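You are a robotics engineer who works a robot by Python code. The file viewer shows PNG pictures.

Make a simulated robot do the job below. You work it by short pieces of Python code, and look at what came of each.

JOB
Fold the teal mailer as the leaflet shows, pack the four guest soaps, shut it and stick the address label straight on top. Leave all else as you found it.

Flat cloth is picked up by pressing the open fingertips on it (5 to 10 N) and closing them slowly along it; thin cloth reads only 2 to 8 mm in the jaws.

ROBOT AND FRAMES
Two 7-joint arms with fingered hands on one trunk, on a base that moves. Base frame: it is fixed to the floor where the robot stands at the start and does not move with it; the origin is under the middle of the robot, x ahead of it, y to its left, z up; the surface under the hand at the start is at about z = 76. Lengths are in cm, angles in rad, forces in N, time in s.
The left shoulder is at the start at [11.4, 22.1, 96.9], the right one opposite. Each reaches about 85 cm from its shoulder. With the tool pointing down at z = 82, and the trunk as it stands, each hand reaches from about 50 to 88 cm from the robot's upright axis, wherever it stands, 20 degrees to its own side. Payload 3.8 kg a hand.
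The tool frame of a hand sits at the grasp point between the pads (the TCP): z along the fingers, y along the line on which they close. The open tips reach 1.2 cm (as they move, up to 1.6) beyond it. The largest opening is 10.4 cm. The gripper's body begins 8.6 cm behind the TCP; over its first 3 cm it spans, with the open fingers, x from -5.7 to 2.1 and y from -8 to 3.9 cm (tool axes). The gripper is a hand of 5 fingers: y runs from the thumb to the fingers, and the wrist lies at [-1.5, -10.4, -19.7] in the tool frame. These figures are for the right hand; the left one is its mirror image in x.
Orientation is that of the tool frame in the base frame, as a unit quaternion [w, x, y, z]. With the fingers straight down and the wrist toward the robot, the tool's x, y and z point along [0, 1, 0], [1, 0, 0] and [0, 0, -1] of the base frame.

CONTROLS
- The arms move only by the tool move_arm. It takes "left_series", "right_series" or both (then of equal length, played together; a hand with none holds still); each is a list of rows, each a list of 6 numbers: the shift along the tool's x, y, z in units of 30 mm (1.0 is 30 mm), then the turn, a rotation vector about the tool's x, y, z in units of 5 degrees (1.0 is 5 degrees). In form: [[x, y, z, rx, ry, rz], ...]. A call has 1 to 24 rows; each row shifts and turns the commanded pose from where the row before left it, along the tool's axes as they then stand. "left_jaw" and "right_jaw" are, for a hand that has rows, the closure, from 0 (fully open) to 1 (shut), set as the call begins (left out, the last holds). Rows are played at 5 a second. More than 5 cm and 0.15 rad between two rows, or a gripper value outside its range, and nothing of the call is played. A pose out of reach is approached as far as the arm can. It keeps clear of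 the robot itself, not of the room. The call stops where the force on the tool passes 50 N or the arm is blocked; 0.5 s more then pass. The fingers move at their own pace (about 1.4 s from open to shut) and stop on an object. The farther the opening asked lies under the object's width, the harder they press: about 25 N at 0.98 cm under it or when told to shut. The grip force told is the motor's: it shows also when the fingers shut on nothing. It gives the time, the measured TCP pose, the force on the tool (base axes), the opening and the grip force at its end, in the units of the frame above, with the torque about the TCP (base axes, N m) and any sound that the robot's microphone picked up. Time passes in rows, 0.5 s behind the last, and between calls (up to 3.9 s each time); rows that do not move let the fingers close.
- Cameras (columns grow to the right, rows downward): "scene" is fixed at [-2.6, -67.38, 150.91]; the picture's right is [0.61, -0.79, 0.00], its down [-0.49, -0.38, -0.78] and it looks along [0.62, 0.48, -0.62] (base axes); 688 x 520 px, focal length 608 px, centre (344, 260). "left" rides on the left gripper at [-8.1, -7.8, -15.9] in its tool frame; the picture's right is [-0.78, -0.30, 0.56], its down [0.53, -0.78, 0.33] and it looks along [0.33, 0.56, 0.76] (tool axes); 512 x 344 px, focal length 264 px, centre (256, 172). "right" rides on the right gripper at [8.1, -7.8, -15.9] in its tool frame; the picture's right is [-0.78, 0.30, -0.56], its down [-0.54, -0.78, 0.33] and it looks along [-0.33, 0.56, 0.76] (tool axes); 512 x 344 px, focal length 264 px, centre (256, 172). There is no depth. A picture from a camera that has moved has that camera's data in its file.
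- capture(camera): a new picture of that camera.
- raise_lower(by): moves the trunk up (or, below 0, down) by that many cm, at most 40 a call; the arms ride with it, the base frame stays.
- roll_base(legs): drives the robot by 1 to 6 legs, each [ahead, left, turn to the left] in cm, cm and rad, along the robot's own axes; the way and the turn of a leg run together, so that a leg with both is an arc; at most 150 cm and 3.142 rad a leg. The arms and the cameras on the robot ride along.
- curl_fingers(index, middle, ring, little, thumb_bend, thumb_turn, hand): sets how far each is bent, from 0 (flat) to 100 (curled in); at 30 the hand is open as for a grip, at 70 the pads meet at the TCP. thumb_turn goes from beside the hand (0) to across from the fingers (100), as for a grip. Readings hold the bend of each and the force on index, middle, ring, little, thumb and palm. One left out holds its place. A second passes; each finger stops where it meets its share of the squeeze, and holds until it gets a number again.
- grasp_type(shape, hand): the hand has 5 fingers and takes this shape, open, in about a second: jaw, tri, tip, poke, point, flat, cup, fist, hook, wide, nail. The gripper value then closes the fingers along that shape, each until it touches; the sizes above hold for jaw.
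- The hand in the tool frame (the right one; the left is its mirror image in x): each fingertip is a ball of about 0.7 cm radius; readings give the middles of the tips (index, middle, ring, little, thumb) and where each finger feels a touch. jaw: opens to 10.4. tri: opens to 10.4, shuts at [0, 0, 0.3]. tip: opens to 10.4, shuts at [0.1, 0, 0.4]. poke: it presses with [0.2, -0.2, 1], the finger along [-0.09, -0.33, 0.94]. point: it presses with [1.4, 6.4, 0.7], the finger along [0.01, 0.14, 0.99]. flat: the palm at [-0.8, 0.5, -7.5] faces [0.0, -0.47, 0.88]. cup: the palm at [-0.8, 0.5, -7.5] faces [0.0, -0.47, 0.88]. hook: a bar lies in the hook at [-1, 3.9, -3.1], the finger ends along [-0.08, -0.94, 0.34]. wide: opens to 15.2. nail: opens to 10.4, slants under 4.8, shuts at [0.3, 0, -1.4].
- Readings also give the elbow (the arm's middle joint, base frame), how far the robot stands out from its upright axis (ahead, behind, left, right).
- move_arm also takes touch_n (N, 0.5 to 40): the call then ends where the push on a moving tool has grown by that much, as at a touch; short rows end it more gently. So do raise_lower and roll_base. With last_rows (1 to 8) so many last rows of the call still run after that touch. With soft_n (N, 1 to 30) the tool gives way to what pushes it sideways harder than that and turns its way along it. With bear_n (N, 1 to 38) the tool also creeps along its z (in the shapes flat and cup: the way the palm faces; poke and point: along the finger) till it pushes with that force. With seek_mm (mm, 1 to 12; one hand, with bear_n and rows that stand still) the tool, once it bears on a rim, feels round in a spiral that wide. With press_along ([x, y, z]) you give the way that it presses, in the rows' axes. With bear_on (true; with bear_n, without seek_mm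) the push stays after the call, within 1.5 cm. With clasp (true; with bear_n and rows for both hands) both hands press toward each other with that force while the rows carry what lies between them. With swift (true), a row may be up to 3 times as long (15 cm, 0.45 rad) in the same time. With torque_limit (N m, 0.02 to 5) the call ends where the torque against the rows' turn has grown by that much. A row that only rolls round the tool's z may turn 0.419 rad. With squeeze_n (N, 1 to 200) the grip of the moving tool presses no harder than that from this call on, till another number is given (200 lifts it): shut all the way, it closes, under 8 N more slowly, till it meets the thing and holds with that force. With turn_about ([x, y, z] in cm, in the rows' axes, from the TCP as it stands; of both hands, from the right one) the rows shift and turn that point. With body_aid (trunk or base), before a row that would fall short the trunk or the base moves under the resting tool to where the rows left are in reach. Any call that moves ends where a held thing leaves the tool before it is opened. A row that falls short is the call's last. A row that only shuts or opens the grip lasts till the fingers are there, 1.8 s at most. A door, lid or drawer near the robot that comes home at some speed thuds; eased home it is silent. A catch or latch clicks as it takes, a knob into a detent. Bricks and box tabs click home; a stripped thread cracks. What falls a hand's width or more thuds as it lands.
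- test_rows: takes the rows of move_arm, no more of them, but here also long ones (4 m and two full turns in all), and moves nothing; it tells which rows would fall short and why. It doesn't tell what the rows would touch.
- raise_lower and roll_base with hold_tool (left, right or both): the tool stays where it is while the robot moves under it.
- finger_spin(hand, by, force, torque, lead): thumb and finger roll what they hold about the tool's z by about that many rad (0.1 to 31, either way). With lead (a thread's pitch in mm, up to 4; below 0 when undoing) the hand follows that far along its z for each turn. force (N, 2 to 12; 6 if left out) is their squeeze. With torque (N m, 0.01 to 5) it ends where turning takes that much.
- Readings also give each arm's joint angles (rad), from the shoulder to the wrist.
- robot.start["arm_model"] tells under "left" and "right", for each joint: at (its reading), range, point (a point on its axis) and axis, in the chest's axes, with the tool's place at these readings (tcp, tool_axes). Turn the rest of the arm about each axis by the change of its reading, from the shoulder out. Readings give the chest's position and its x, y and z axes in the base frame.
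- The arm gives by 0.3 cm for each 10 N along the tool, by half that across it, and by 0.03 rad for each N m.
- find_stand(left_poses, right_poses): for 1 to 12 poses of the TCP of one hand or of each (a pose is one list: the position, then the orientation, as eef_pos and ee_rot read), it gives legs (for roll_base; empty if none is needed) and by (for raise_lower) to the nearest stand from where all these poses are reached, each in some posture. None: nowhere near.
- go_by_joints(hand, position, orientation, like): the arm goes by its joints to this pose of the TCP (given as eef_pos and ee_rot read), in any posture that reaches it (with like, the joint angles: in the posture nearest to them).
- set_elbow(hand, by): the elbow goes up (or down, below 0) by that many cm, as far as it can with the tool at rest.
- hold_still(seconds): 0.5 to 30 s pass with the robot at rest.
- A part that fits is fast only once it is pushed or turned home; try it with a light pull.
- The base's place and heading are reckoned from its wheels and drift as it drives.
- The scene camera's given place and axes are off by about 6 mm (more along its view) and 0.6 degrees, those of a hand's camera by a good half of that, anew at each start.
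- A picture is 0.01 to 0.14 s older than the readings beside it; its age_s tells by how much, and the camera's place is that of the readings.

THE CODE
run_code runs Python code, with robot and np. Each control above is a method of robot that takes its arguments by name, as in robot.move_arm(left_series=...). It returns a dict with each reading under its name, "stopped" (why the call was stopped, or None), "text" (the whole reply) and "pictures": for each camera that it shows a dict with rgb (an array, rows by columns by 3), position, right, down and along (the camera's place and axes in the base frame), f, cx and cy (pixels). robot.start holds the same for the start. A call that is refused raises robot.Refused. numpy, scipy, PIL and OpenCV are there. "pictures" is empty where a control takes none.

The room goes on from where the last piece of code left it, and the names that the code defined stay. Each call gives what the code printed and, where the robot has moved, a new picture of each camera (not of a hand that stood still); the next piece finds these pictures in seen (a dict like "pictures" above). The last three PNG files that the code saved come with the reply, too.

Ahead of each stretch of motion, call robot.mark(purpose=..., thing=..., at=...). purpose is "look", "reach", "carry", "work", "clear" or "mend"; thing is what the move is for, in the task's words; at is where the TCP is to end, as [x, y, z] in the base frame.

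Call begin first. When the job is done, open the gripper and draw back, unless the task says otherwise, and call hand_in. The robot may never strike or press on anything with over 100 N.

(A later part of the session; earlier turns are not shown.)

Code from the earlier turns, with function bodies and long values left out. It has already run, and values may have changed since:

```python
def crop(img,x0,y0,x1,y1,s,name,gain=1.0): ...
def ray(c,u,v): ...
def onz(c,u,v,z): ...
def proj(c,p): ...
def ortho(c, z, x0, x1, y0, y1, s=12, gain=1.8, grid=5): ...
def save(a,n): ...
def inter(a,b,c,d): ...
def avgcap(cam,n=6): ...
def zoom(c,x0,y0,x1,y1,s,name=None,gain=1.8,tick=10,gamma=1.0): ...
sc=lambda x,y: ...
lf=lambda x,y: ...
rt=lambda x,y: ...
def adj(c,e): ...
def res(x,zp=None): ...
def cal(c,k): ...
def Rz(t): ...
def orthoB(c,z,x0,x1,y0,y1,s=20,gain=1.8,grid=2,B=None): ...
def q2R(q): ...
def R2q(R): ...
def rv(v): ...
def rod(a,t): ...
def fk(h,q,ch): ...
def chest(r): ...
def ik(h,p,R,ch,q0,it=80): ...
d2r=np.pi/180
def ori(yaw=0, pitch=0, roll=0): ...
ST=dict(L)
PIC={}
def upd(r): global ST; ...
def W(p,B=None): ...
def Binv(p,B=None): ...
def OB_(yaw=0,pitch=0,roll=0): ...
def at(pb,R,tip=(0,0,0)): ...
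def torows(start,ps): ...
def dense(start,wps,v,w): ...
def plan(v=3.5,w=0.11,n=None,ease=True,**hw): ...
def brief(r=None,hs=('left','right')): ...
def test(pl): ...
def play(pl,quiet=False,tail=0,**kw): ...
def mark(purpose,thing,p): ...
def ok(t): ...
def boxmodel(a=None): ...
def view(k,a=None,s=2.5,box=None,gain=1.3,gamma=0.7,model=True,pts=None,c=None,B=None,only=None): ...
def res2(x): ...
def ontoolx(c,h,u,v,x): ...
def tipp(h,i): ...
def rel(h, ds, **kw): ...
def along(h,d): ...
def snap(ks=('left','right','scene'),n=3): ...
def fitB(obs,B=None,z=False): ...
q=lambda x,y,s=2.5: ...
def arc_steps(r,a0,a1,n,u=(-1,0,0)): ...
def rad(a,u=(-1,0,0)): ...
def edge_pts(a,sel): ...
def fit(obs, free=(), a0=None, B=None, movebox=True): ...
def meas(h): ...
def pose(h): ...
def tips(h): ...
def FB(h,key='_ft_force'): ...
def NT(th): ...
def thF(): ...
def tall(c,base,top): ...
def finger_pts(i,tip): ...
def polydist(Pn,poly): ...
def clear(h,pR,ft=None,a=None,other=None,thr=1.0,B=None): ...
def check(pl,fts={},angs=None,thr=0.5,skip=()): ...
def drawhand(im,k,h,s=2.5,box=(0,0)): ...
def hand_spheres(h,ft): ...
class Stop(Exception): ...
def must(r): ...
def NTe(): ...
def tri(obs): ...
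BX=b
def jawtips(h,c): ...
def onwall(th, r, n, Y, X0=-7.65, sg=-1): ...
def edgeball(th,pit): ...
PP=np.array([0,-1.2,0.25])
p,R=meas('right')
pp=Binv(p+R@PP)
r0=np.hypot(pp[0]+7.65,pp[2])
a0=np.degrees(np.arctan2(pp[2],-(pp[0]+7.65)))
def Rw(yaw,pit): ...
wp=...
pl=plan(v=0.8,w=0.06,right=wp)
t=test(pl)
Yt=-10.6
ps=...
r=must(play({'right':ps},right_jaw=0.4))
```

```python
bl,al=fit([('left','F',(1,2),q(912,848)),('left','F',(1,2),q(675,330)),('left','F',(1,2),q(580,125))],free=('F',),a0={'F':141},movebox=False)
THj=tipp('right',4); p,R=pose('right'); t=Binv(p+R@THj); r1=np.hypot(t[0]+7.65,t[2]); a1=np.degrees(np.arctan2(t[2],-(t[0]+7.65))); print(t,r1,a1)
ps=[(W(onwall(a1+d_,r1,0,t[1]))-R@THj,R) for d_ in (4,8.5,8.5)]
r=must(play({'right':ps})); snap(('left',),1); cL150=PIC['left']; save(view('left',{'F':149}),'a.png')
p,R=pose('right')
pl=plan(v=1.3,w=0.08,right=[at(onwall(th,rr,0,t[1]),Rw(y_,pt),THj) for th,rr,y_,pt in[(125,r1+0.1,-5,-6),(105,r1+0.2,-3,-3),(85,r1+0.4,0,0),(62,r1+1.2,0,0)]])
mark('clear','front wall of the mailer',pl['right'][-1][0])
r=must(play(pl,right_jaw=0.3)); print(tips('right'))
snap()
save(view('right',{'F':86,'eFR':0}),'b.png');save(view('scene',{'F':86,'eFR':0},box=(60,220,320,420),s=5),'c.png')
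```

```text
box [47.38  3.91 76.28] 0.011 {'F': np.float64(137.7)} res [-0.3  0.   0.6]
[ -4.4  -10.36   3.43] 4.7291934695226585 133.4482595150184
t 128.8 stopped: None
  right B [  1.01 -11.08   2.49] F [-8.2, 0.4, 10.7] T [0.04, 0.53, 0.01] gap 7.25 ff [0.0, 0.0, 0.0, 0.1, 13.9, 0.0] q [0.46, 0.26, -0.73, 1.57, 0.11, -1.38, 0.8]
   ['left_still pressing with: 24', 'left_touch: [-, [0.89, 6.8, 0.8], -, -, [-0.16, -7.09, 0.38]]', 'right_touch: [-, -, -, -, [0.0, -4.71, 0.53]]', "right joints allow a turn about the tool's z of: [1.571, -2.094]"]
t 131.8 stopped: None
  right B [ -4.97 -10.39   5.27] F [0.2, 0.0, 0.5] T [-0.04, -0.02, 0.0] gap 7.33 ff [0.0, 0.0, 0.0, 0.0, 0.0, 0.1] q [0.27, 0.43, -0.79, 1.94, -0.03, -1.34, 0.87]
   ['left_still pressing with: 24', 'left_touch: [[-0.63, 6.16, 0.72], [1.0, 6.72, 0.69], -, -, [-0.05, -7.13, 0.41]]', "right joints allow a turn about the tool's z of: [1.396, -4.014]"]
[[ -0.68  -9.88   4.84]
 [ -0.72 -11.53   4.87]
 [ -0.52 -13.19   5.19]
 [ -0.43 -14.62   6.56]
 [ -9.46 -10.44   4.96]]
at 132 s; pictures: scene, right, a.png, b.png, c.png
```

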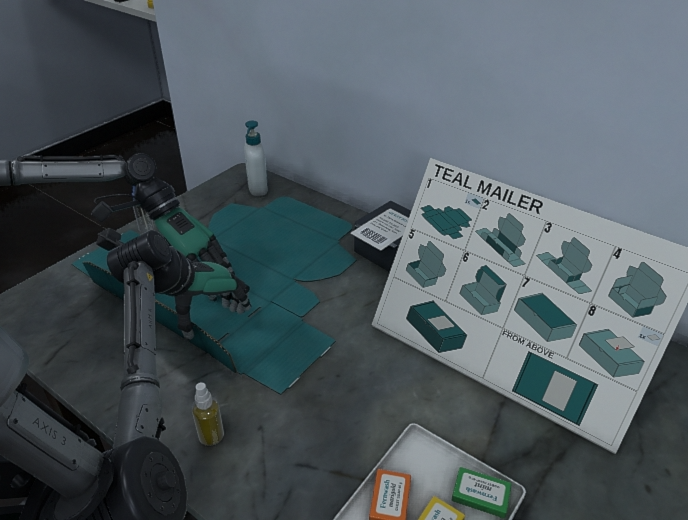

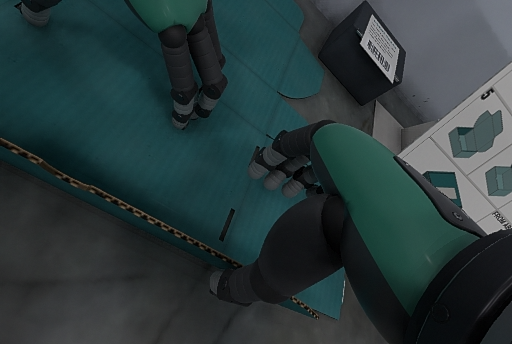

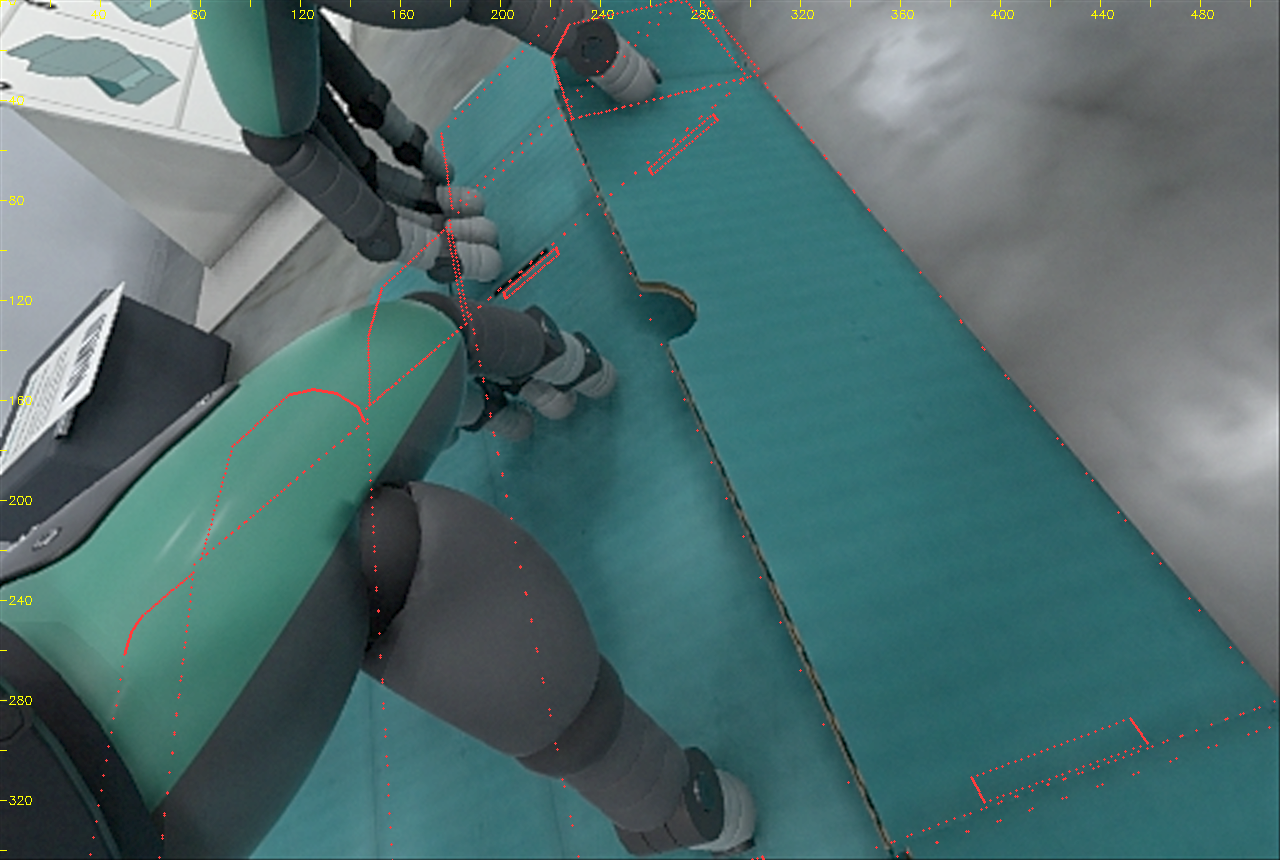

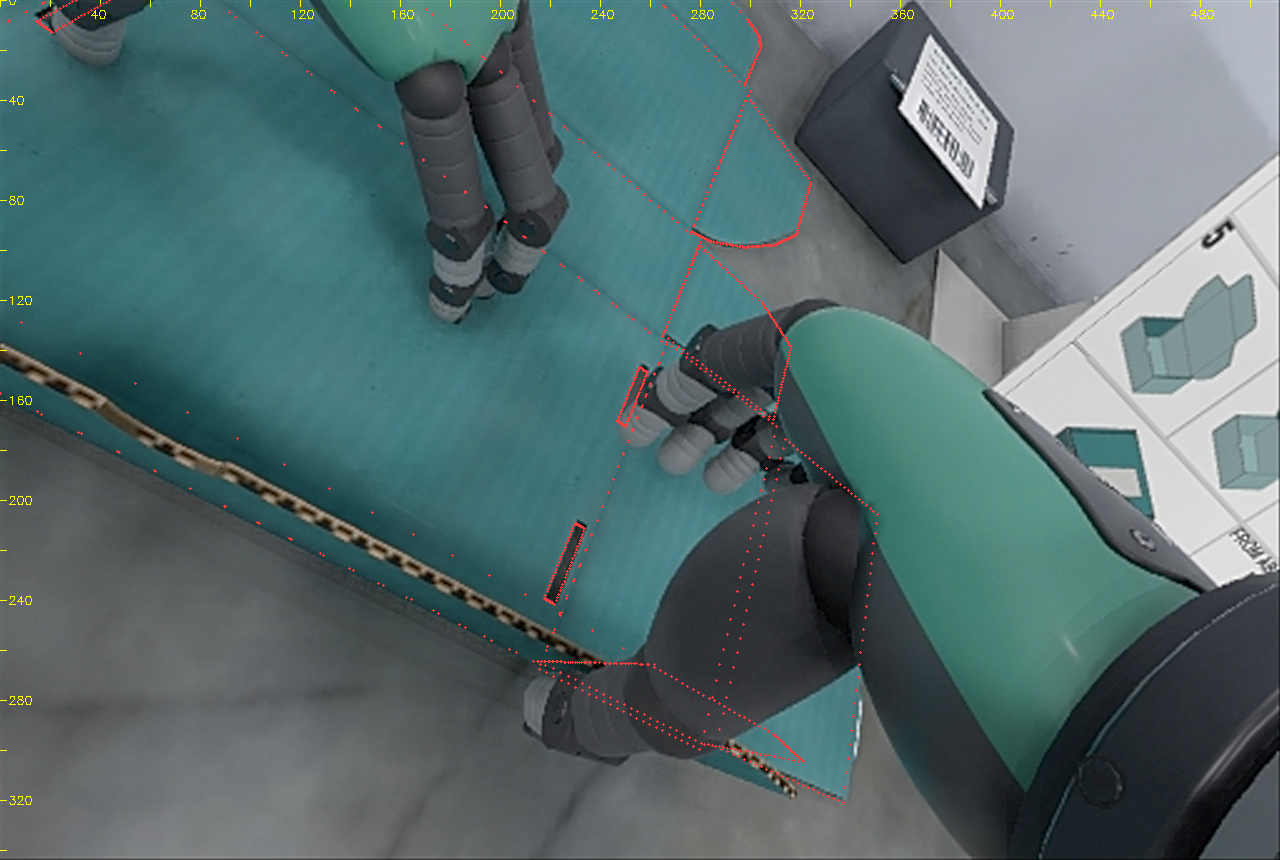

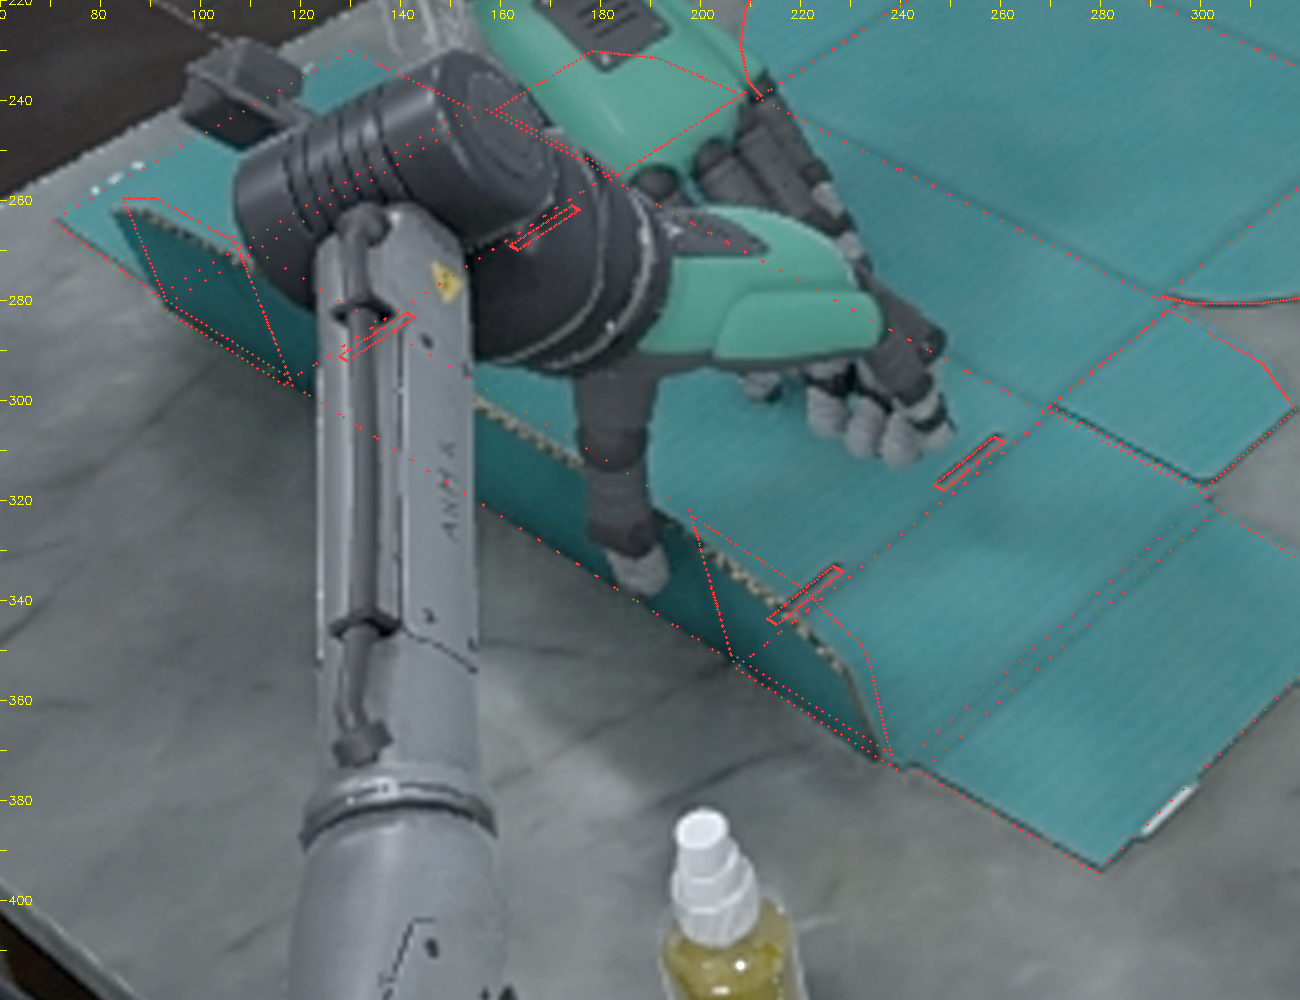

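```python
bl,al=fit([(cL150,'F',(1,2),q(893,850)),(cL150,'F',(1,2),q(668,345)),(cL150,'F',(1,2),q(560,97))],free=('F',),a0={'F':141},movebox=False)
bl,al=fit([('right','F',(1,2),q(5,345)),('right','F',(1,2),q(230,467)),('right','F',(1,2),q(595,657)),('right','eFR',2,q(797,792)),('right','slotR-1','c',q(565,562)),('right','base',(0,3),q(5,400)),('right','base',(0,3),q(500,645)),('right','iR',1,q(845,802)),('scene','eFL',2,(60+113/5,220+212/5)),('scene','eFR',1,(60+877/5,220+758/5)),('scene','iR',1,(280,394.6)),('scene','iL',1,(70,264))],free=('F','eFR','eFL'),a0={'F':80})
BX=bl; ANG=al; print(tips('left'))
```

```text
box [47.38  3.91 76.28] 0.011 {'F': np.float64(143.4)} res [-0.5  0.5  0.2]
box [47.34  3.88 76.28] 0.014 {'F': np.float64(82.3), 'eFR': np.float64(-4.0), 'eFL': np.float64(-1.1)} res [ 0.8 -0.4 -0.2 -0.1 -0.1  0.3  0.3 -0.6 -0.1 -0.6  0.1 -0.6 -0.9  0.6  1.5 -0.3 -0.1 -0.1  0.4]
[[ 2.08 -2.94  0.68]
 [ 3.87 -3.42  0.88]
 [ 5.55 -3.44  1.04]
 [ 7.04 -3.19  3.06]
 [ 2.67  9.84  0.62]]
at 132 s; pictures: none, as the robot has not moved
```

```python
BT=dict(c=np.array([41.0,5.5,76.28]),th=0.0)
def atB(B,pb,R,tip=(0,0,0)): R=Rz(B['th'])@R; return (W(pb,B)-R@np.array(tip,float),R)
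p,R=meas('left'); pr,Rr=pose('right')
pl=plan(v=3.0,w=0.13,left=[(p+[0,0,3.5],R),at([6,8,9],OB_(-60,3)),atB(BT,[22,14,9],ori(-15,8)),atB(BT,[28,14.6,7],ori(0,10))],
  right=[(pr+[-0.3,0,0.02],Rr),(pr+[-1.2,0.5,0.02],Rr),at([-7.6,-6,5.4],OB_(0,5)),at([-8.35,-2.2,5.4],OB_(0,8))])
check(pl,thr=1.0); t=test(pl)
if ok(t):
    mark('reach','lid of the mailer',pl['left'][-1][0])
    r=must(play(pl,left_jaw=0.2,right_jaw=0.45))
    r=upd(robot.grasp_type(shape='hook',hand='left')); print(ST['left_fingertips'],ST['left_bend'])
    snap()
    save(view('left'),'a.png'); im=view('scene',box=(120,60,400,340),s=4); drawhand(im,'scene','left',4,(120,60)); save(im,'b.png')
```

```text
check left {'tht-table': (0.8, 0), 'f0t-table': (0.9, 0)}
check right {'th-F': (0.2, 0), 'tht-F': (0.6, 0), 'th-eFR': (0.8, 0), 'tht-eFR': (1.0, 0)}
test 15 rows: every row is in reach
left fingertips at the last pose, as now bent (base frame): [[74.8, 19.7, 83.6], [75.2, 21.4, 83.8], [75.1, 23.1, 84.1], [74.6, 24.6, 86.0], [62.1, 20.2, 81.7]]
right fingertips at the last pose, as now bent (base frame): [[43.4, 2.2, 81.8], [43.4, 0.5, 81.8], [43.5, -1.2, 82.3], [43.4, -2.6, 83.6], [34.7, 1.5, 80.7]]
t 136.0 stopped: None
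  left B [21.63 16.19  6.32] F [0.9, 0.6, -0.2] T [-0.01, 0.0, 0.02] gap 12.14 ff [0.1, 0.0, 0.0, 0.0, 0.1, 0.0] q [0.84, 0.36, -0.77, 0.97, 0.36, -0.73, 0.52]
  right B [-8.18 -2.23  5.27] F [-0.2, -0.1, 0.3] T [-0.01, -0.01, -0.01] gap 5.66 ff [0.0, 0.0, 0.0, 0.0, 0.1, 0.0] q [0.2, 0.27, -0.97, 1.93, -0.38, -1.35, 1.02]
   ["left joints allow a turn about the tool's z of: [0.698, -1.047]", "right joints allow a turn about the tool's z of: [1.047, -4.363]"]
[[-0.74, 3.28, -1.66], [0.9, 3.87, -0.97], [2.85, 3.4, -1.42], [4.74, 2.48, -2.76], [-4.88, 4.86, -4.21]] [59.0, 51.0, 54.0, 63.0, 76.0, 14.0]
at 138 s; pictures: scene, right, left, a.png, b.png
```

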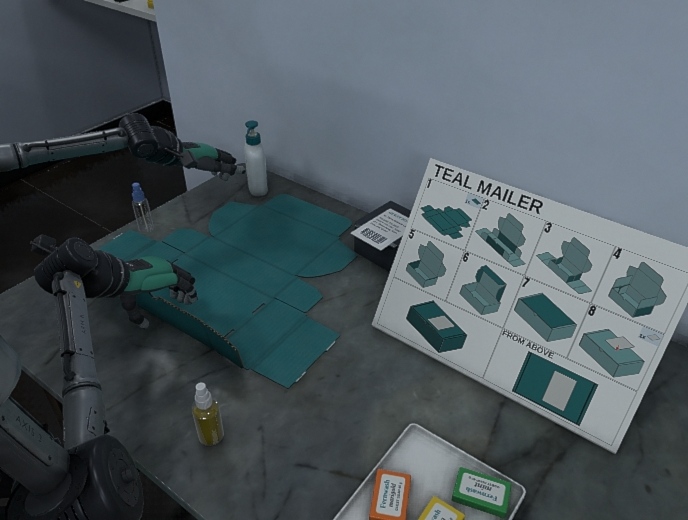

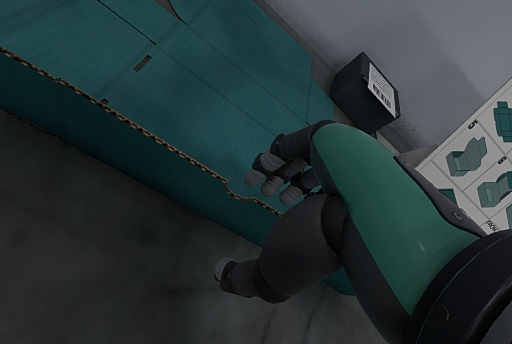

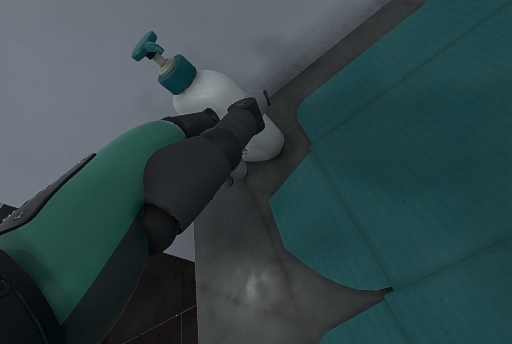

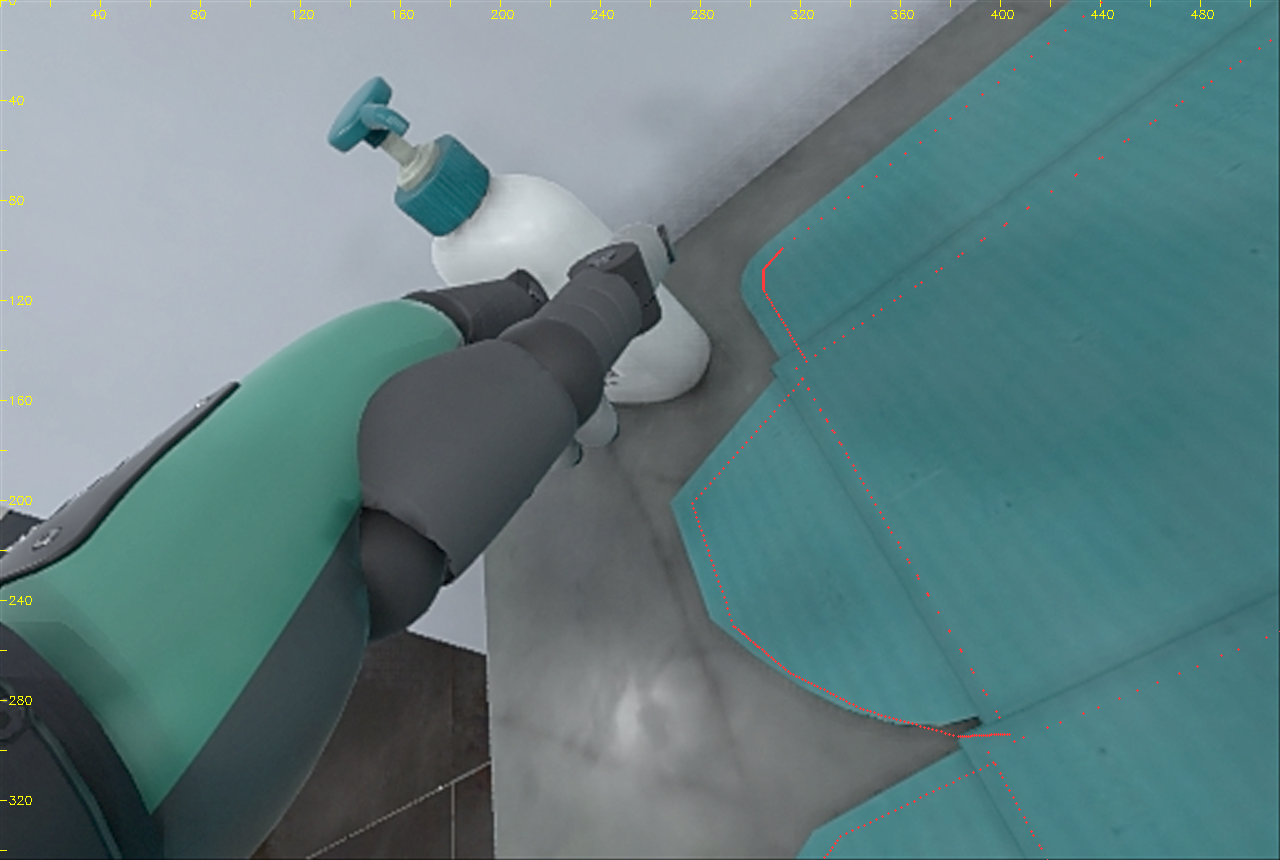

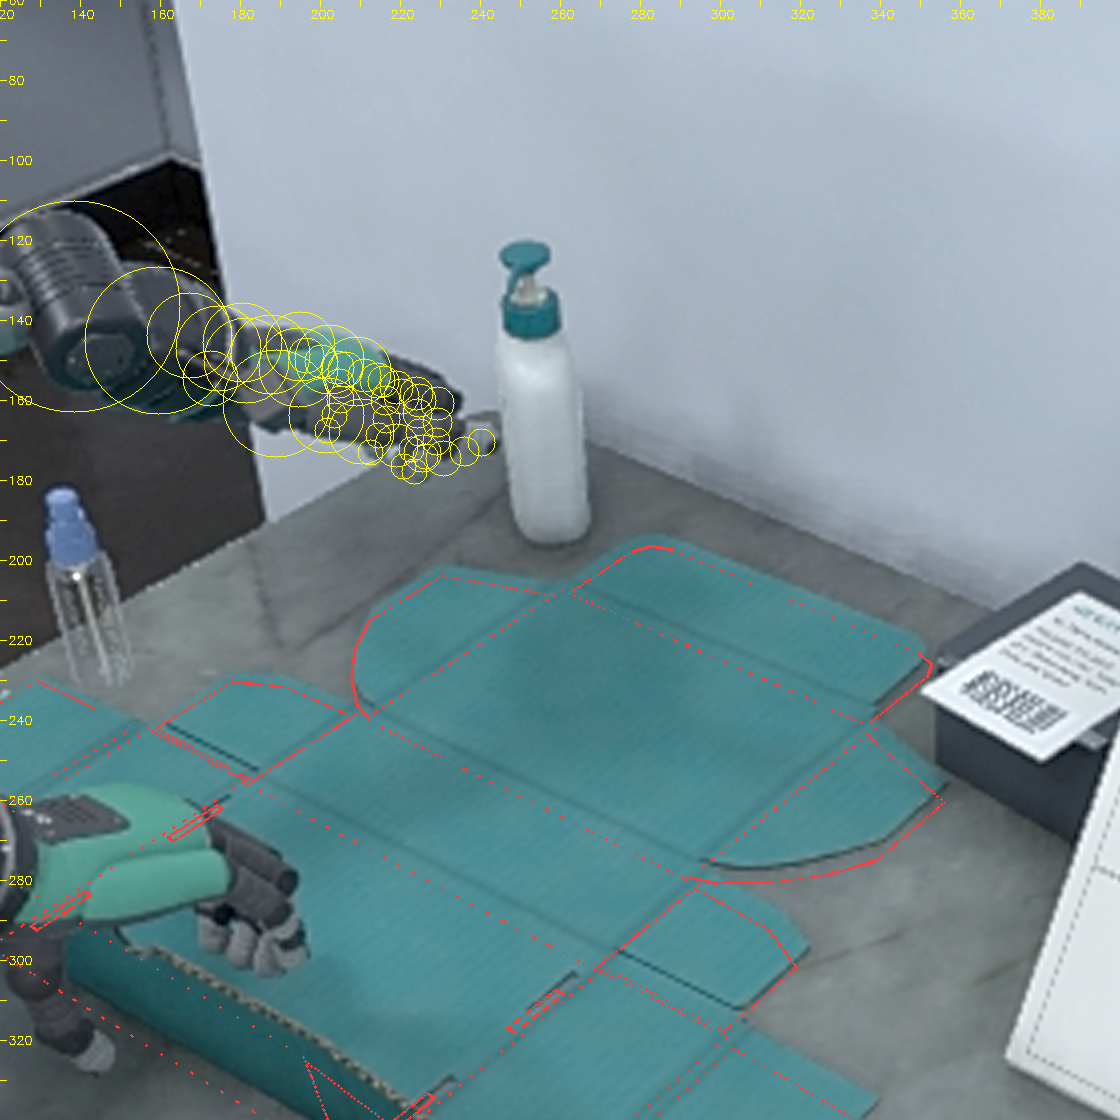

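```python
BX,a=fit([('left','wL',5,q(672,505)),('left','wL',4,q(711,619)),('left','lid',2,q(775,364)),('left','lid',3,q(981,724)),('scene','wR',5,(120+948/4,60+790/4)),('scene','base',1,(120+588/4,60+950/4)),('scene','iR',1,(290,387.5)),('right','slotL1','c',(142.5,63.5))],a0=ANG)
save(view('right',pts=tips('right')),'a.png'); print(tips('right'))
```

```text
box [48.39  3.86 76.28] 0.045 {} res [ 0.5 -0.5  1.6  0.8 -1.3  2.4  0.5 -1.3  0.1 -2.5  7.   0.8 -1.1 -0.1 -0.7 -0.8]
[[ -5.71  -1.41   5.33]
 [ -5.66  -3.13   5.3 ]
 [ -5.87  -4.8    5.71]
 [ -5.87  -6.3    6.93]
 [-12.9   -1.74   4.41]]
at 138 s; pictures: a.png
```

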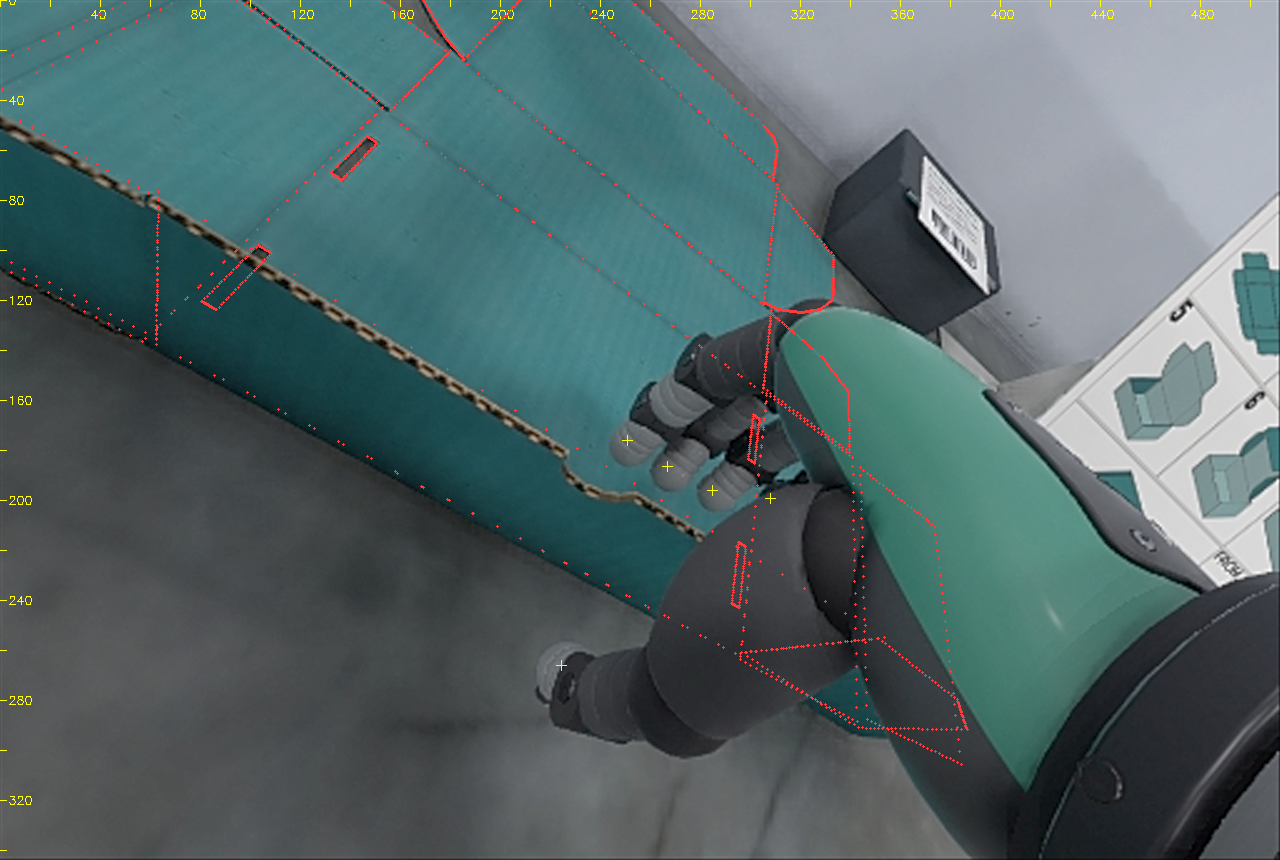

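```python
mark('reach','front wall of the mailer',W([-8.4,-2,5.2]))
pl=plan(v=0.5,right=[at([-8.4,-2,5.2],OB_(0,8))],n=3)
r=must(play(pl,right_jaw=1.0,squeeze_n=15,tail=4)); print(ST['right_fingertips'],tips('right'))
p,R=meas('right'); ft=np.array(ST['right_fingertips']); PP=np.array([0,(ft[4,1]+ft[:2,1].mean())/2,0.3]); pb=Binv(p+R@PP); print('pinch',PP,pb)
def lifted(s_,H=14):
    th=BX['th']*(1-s_); cr0=W([-7.65,0,0]); cr=cr0+(np.array([34.5,5.5,76.28])-cr0)*s_; cr[2]=76.28+H*s_; tl=20.7*s_
    Rt=Rz(th)@rv([0,tl*d2r,0]); Rn=Rt@Rz(-BX['th'])@R
    return (cr+Rt@(pb-[-7.65,0,0])-Rn@PP,Rn)
pl=plan(v=2.2,w=0.08,right=[lifted(s_) for s_ in (0.25,0.5,0.75,1)])
t=test(pl)
if ok(t) and ST['right_finger forces'][4]>3:
    mark('carry','teal mailer, front lifted to get under the lid',pl['right'][-1][0])
    r=must(play(pl,tail=2))
    snap()
    save(view('left',model=False),'a.png'); save(view('scene',box=(40,120,400,420),s=4,model=False),'b.png')
```

```text
t 139.5 stopped: None
  right B [-8.55 -2.05  5.4 ] F [-0.3, 0.3, 0.8] T [0.01, 0.01, 0.01] gap 0.85 ff [0.0, 0.0, 0.1, 0.1, 0.0, 0.1] q [0.22, 0.28, -0.96, 1.92, -0.34, -1.31, 0.99]
   ['left_mean force: [0.33, -0.06, -0.03]', 'right_mean force: [0.04, -0.01, 0.1]', "right joints allow a turn about the tool's z of: [1.047, -4.363]"]
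[[0.54, 0.55, 0.43], [-1.12, 0.9, 0.39], [-2.83, 1.29, -0.05], [-4.32, 0.91, -1.2], [-0.11, -1.62, 0.23]] [[ -7.94  -1.51   5.05]
 [ -7.6   -3.17   5.14]
 [ -7.28  -4.89   5.63]
 [ -7.82  -6.37   6.71]
 [-10.12  -2.16   4.95]]
pinch [ 0.   -0.45  0.3 ] [-8.95 -2.05  5.04]
test 8 rows: every row is in reach
right fingertips at the last pose, as now bent (base frame): [[35.8, 4.1, 95.1], [36.1, 2.4, 95.0], [36.6, 0.7, 95.3], [36.5, -0.8, 96.6], [34.1, 3.5, 95.5]]
at 140 s; pictures: scene, right
```

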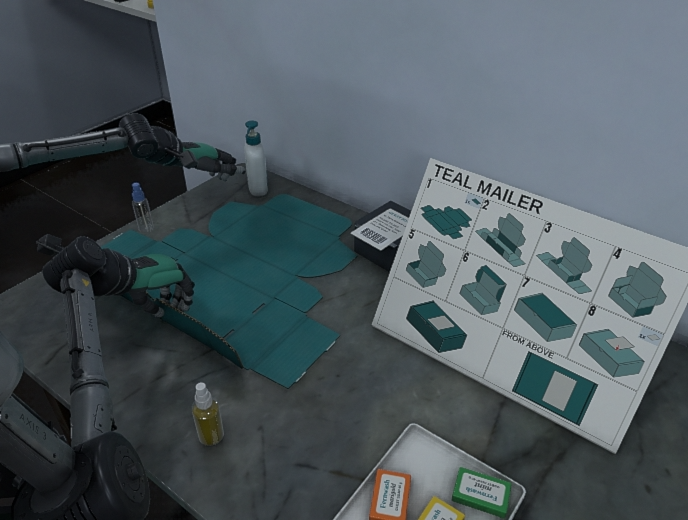

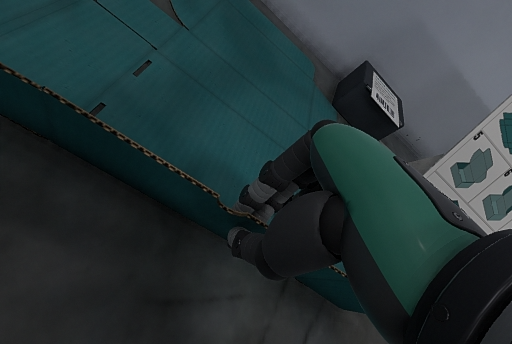

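```python
r=upd(robot.hold_still(seconds=0.5)); brief(r,('right',))
p,R=meas('right'); ft=np.array(ST['right_fingertips']); PP=np.array([0,(ft[4,1]+ft[:2,1].mean())/2,0.3]); pb=Binv(p+R@PP); print('pinch',PP,pb)
pb[0]=-7.65-pb[2]/np.tan(82.3*d2r)
pl=plan(v=2.2,w=0.08,right=[lifted(s_) for s_ in (0.25,0.5,0.75,1)])
if ST['right_finger forces'][4]>3:
    mark('carry','teal mailer, front lifted to get under the lid',pl['right'][-1][0])
    r=must(play(pl,tail=2))
    snap()
    save(view('left',model=False),'a.png'); save(view('scene',box=(40,120,400,420),s=4,model=False),'b.png')
```

```text
t 140.2 stopped: None
  right B [-8.56 -2.05  5.38] F [0.0, 0.6, 0.2] T [-0.05, 0.0, 0.04] gap 0.11 ff [4.7, 1.3, 2.8, 0.3, 8.9, 0.0] q [0.22, 0.28, -0.96, 1.92, -0.34, -1.31, 0.99]
   ['left_mean force: [-0.08, -0.3, -0.02]', 'right_mean force: [-0.27, -0.08, 0.16]', 'right_touch: [[0.55, -0.22, 0.37], [-1.09, -0.24, 0.27], [-2.84, -0.25, 0.05], [-4.27, -0.38, -1.2], [0.01, -0.55, 0.18]]']
pinch [ 0.   -0.37  0.3 ] [-8.88 -2.05  5.03]
t 142.3 stopped: None
  right B [-12.4    0.21  19.  ] F [0.2, -0.6, -0.3] T [0.03, -0.02, 0.01] gap 0.0 ff [9.1, 1.2, 2.1, 0.0, 12.2, 0.0] q [0.45, 0.03, -0.83, 2.05, -0.01, -2.01, 0.82]
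   ['left_mean force: [-0.24, 0.17, 0.13]', 'right_mean force: [0.11, -0.03, -0.67]', 'right_touch: [[0.72, -0.1, 0.44], [-1.07, -0.3, 0.25], [-2.79, -0.49, 0.1], -, [0.04, -0.52, 0.17]]', "right joints allow a turn about the tool's z of: [0.0, -4.189]"]
at 142 s; pictures: scene, right, a.png, b.png
```

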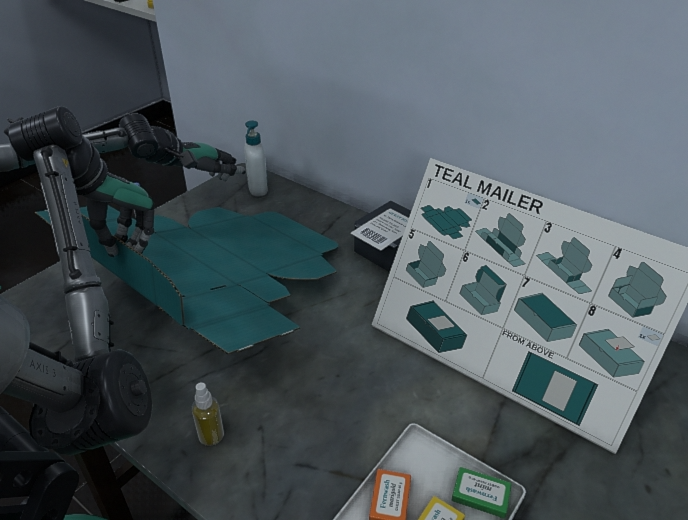

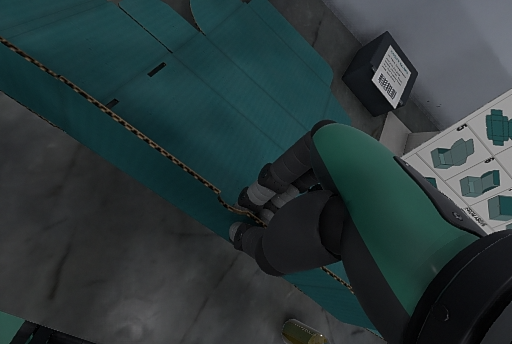

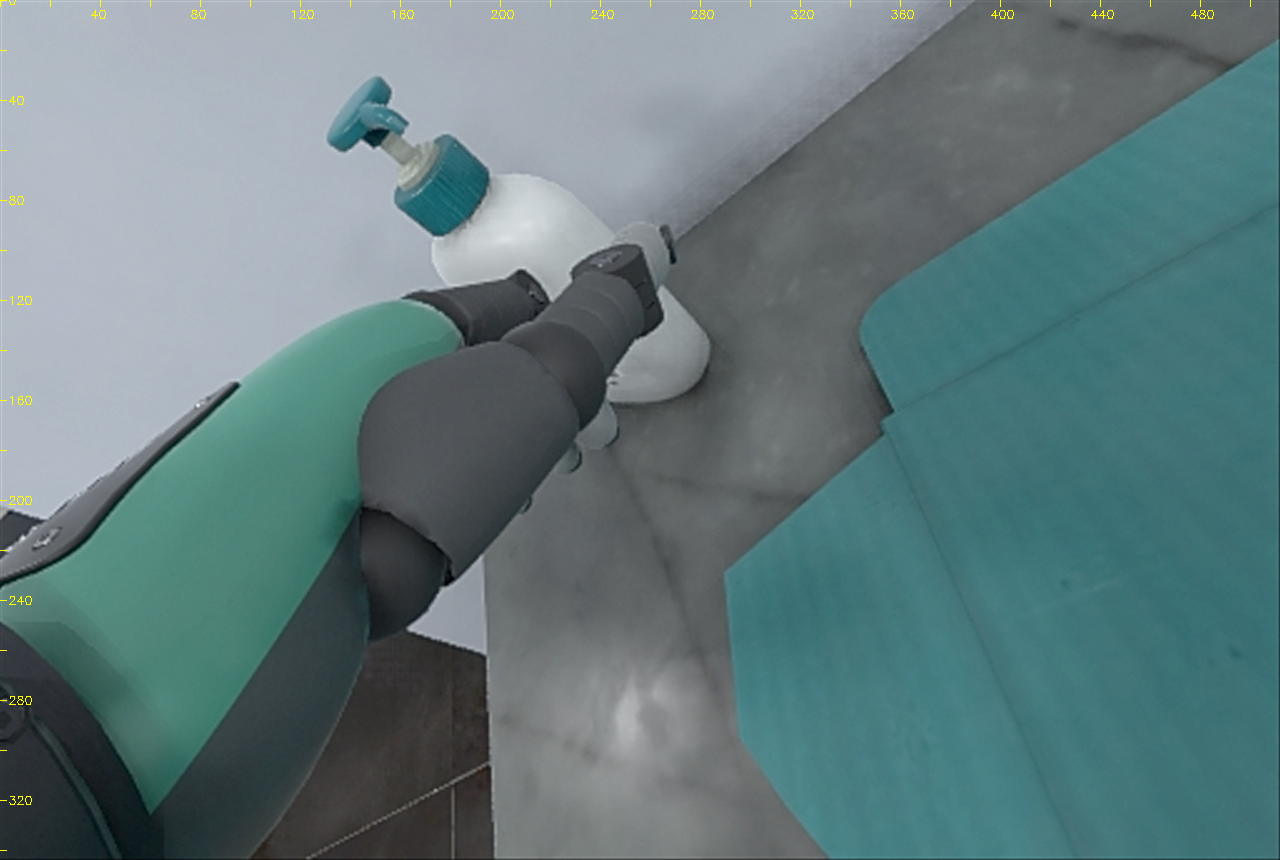

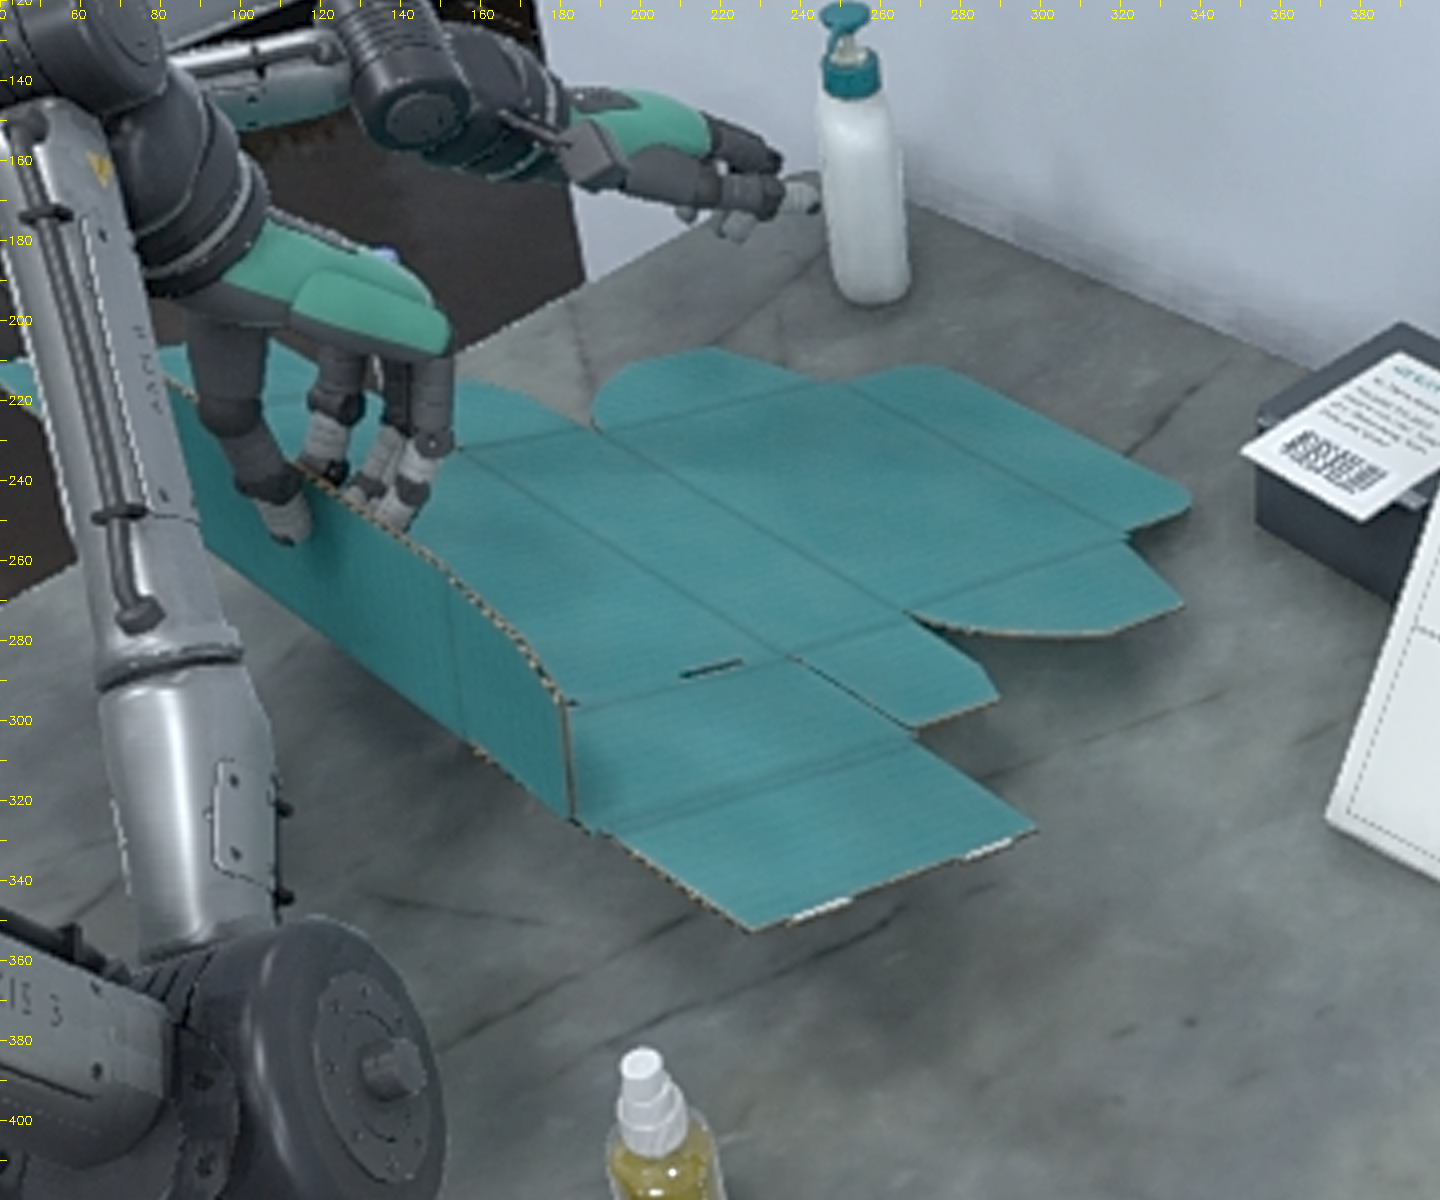

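```python
import inspect
snap()
for k in ['scene','left','right']:
    save(view(k,model=False,s=2 if k=='scene' else 2.5),k+'.png')
brief()
```

```text
t 142.3 stopped: None
  left B [21.09 15.57  6.29] F [0.4, -0.4, 0.1] T [-0.03, 0.02, 0.01] gap 3.98 ff [0.1, 0.1, 0.0, 0.0, 0.0, 0.1] q [0.84, 0.36, -0.77, 0.97, 0.36, -0.73, 0.52]
  right B [-12.4    0.21  19.  ] F [0.2, -0.6, -0.3] T [0.03, -0.02, 0.01] gap 0.0 ff [9.1, 1.2, 2.1, 0.0, 12.2, 0.0] q [0.45, 0.03, -0.83, 2.05, -0.01, -2.01, 0.82]
at 142 s; pictures: scene.png, left.png, right.png
```

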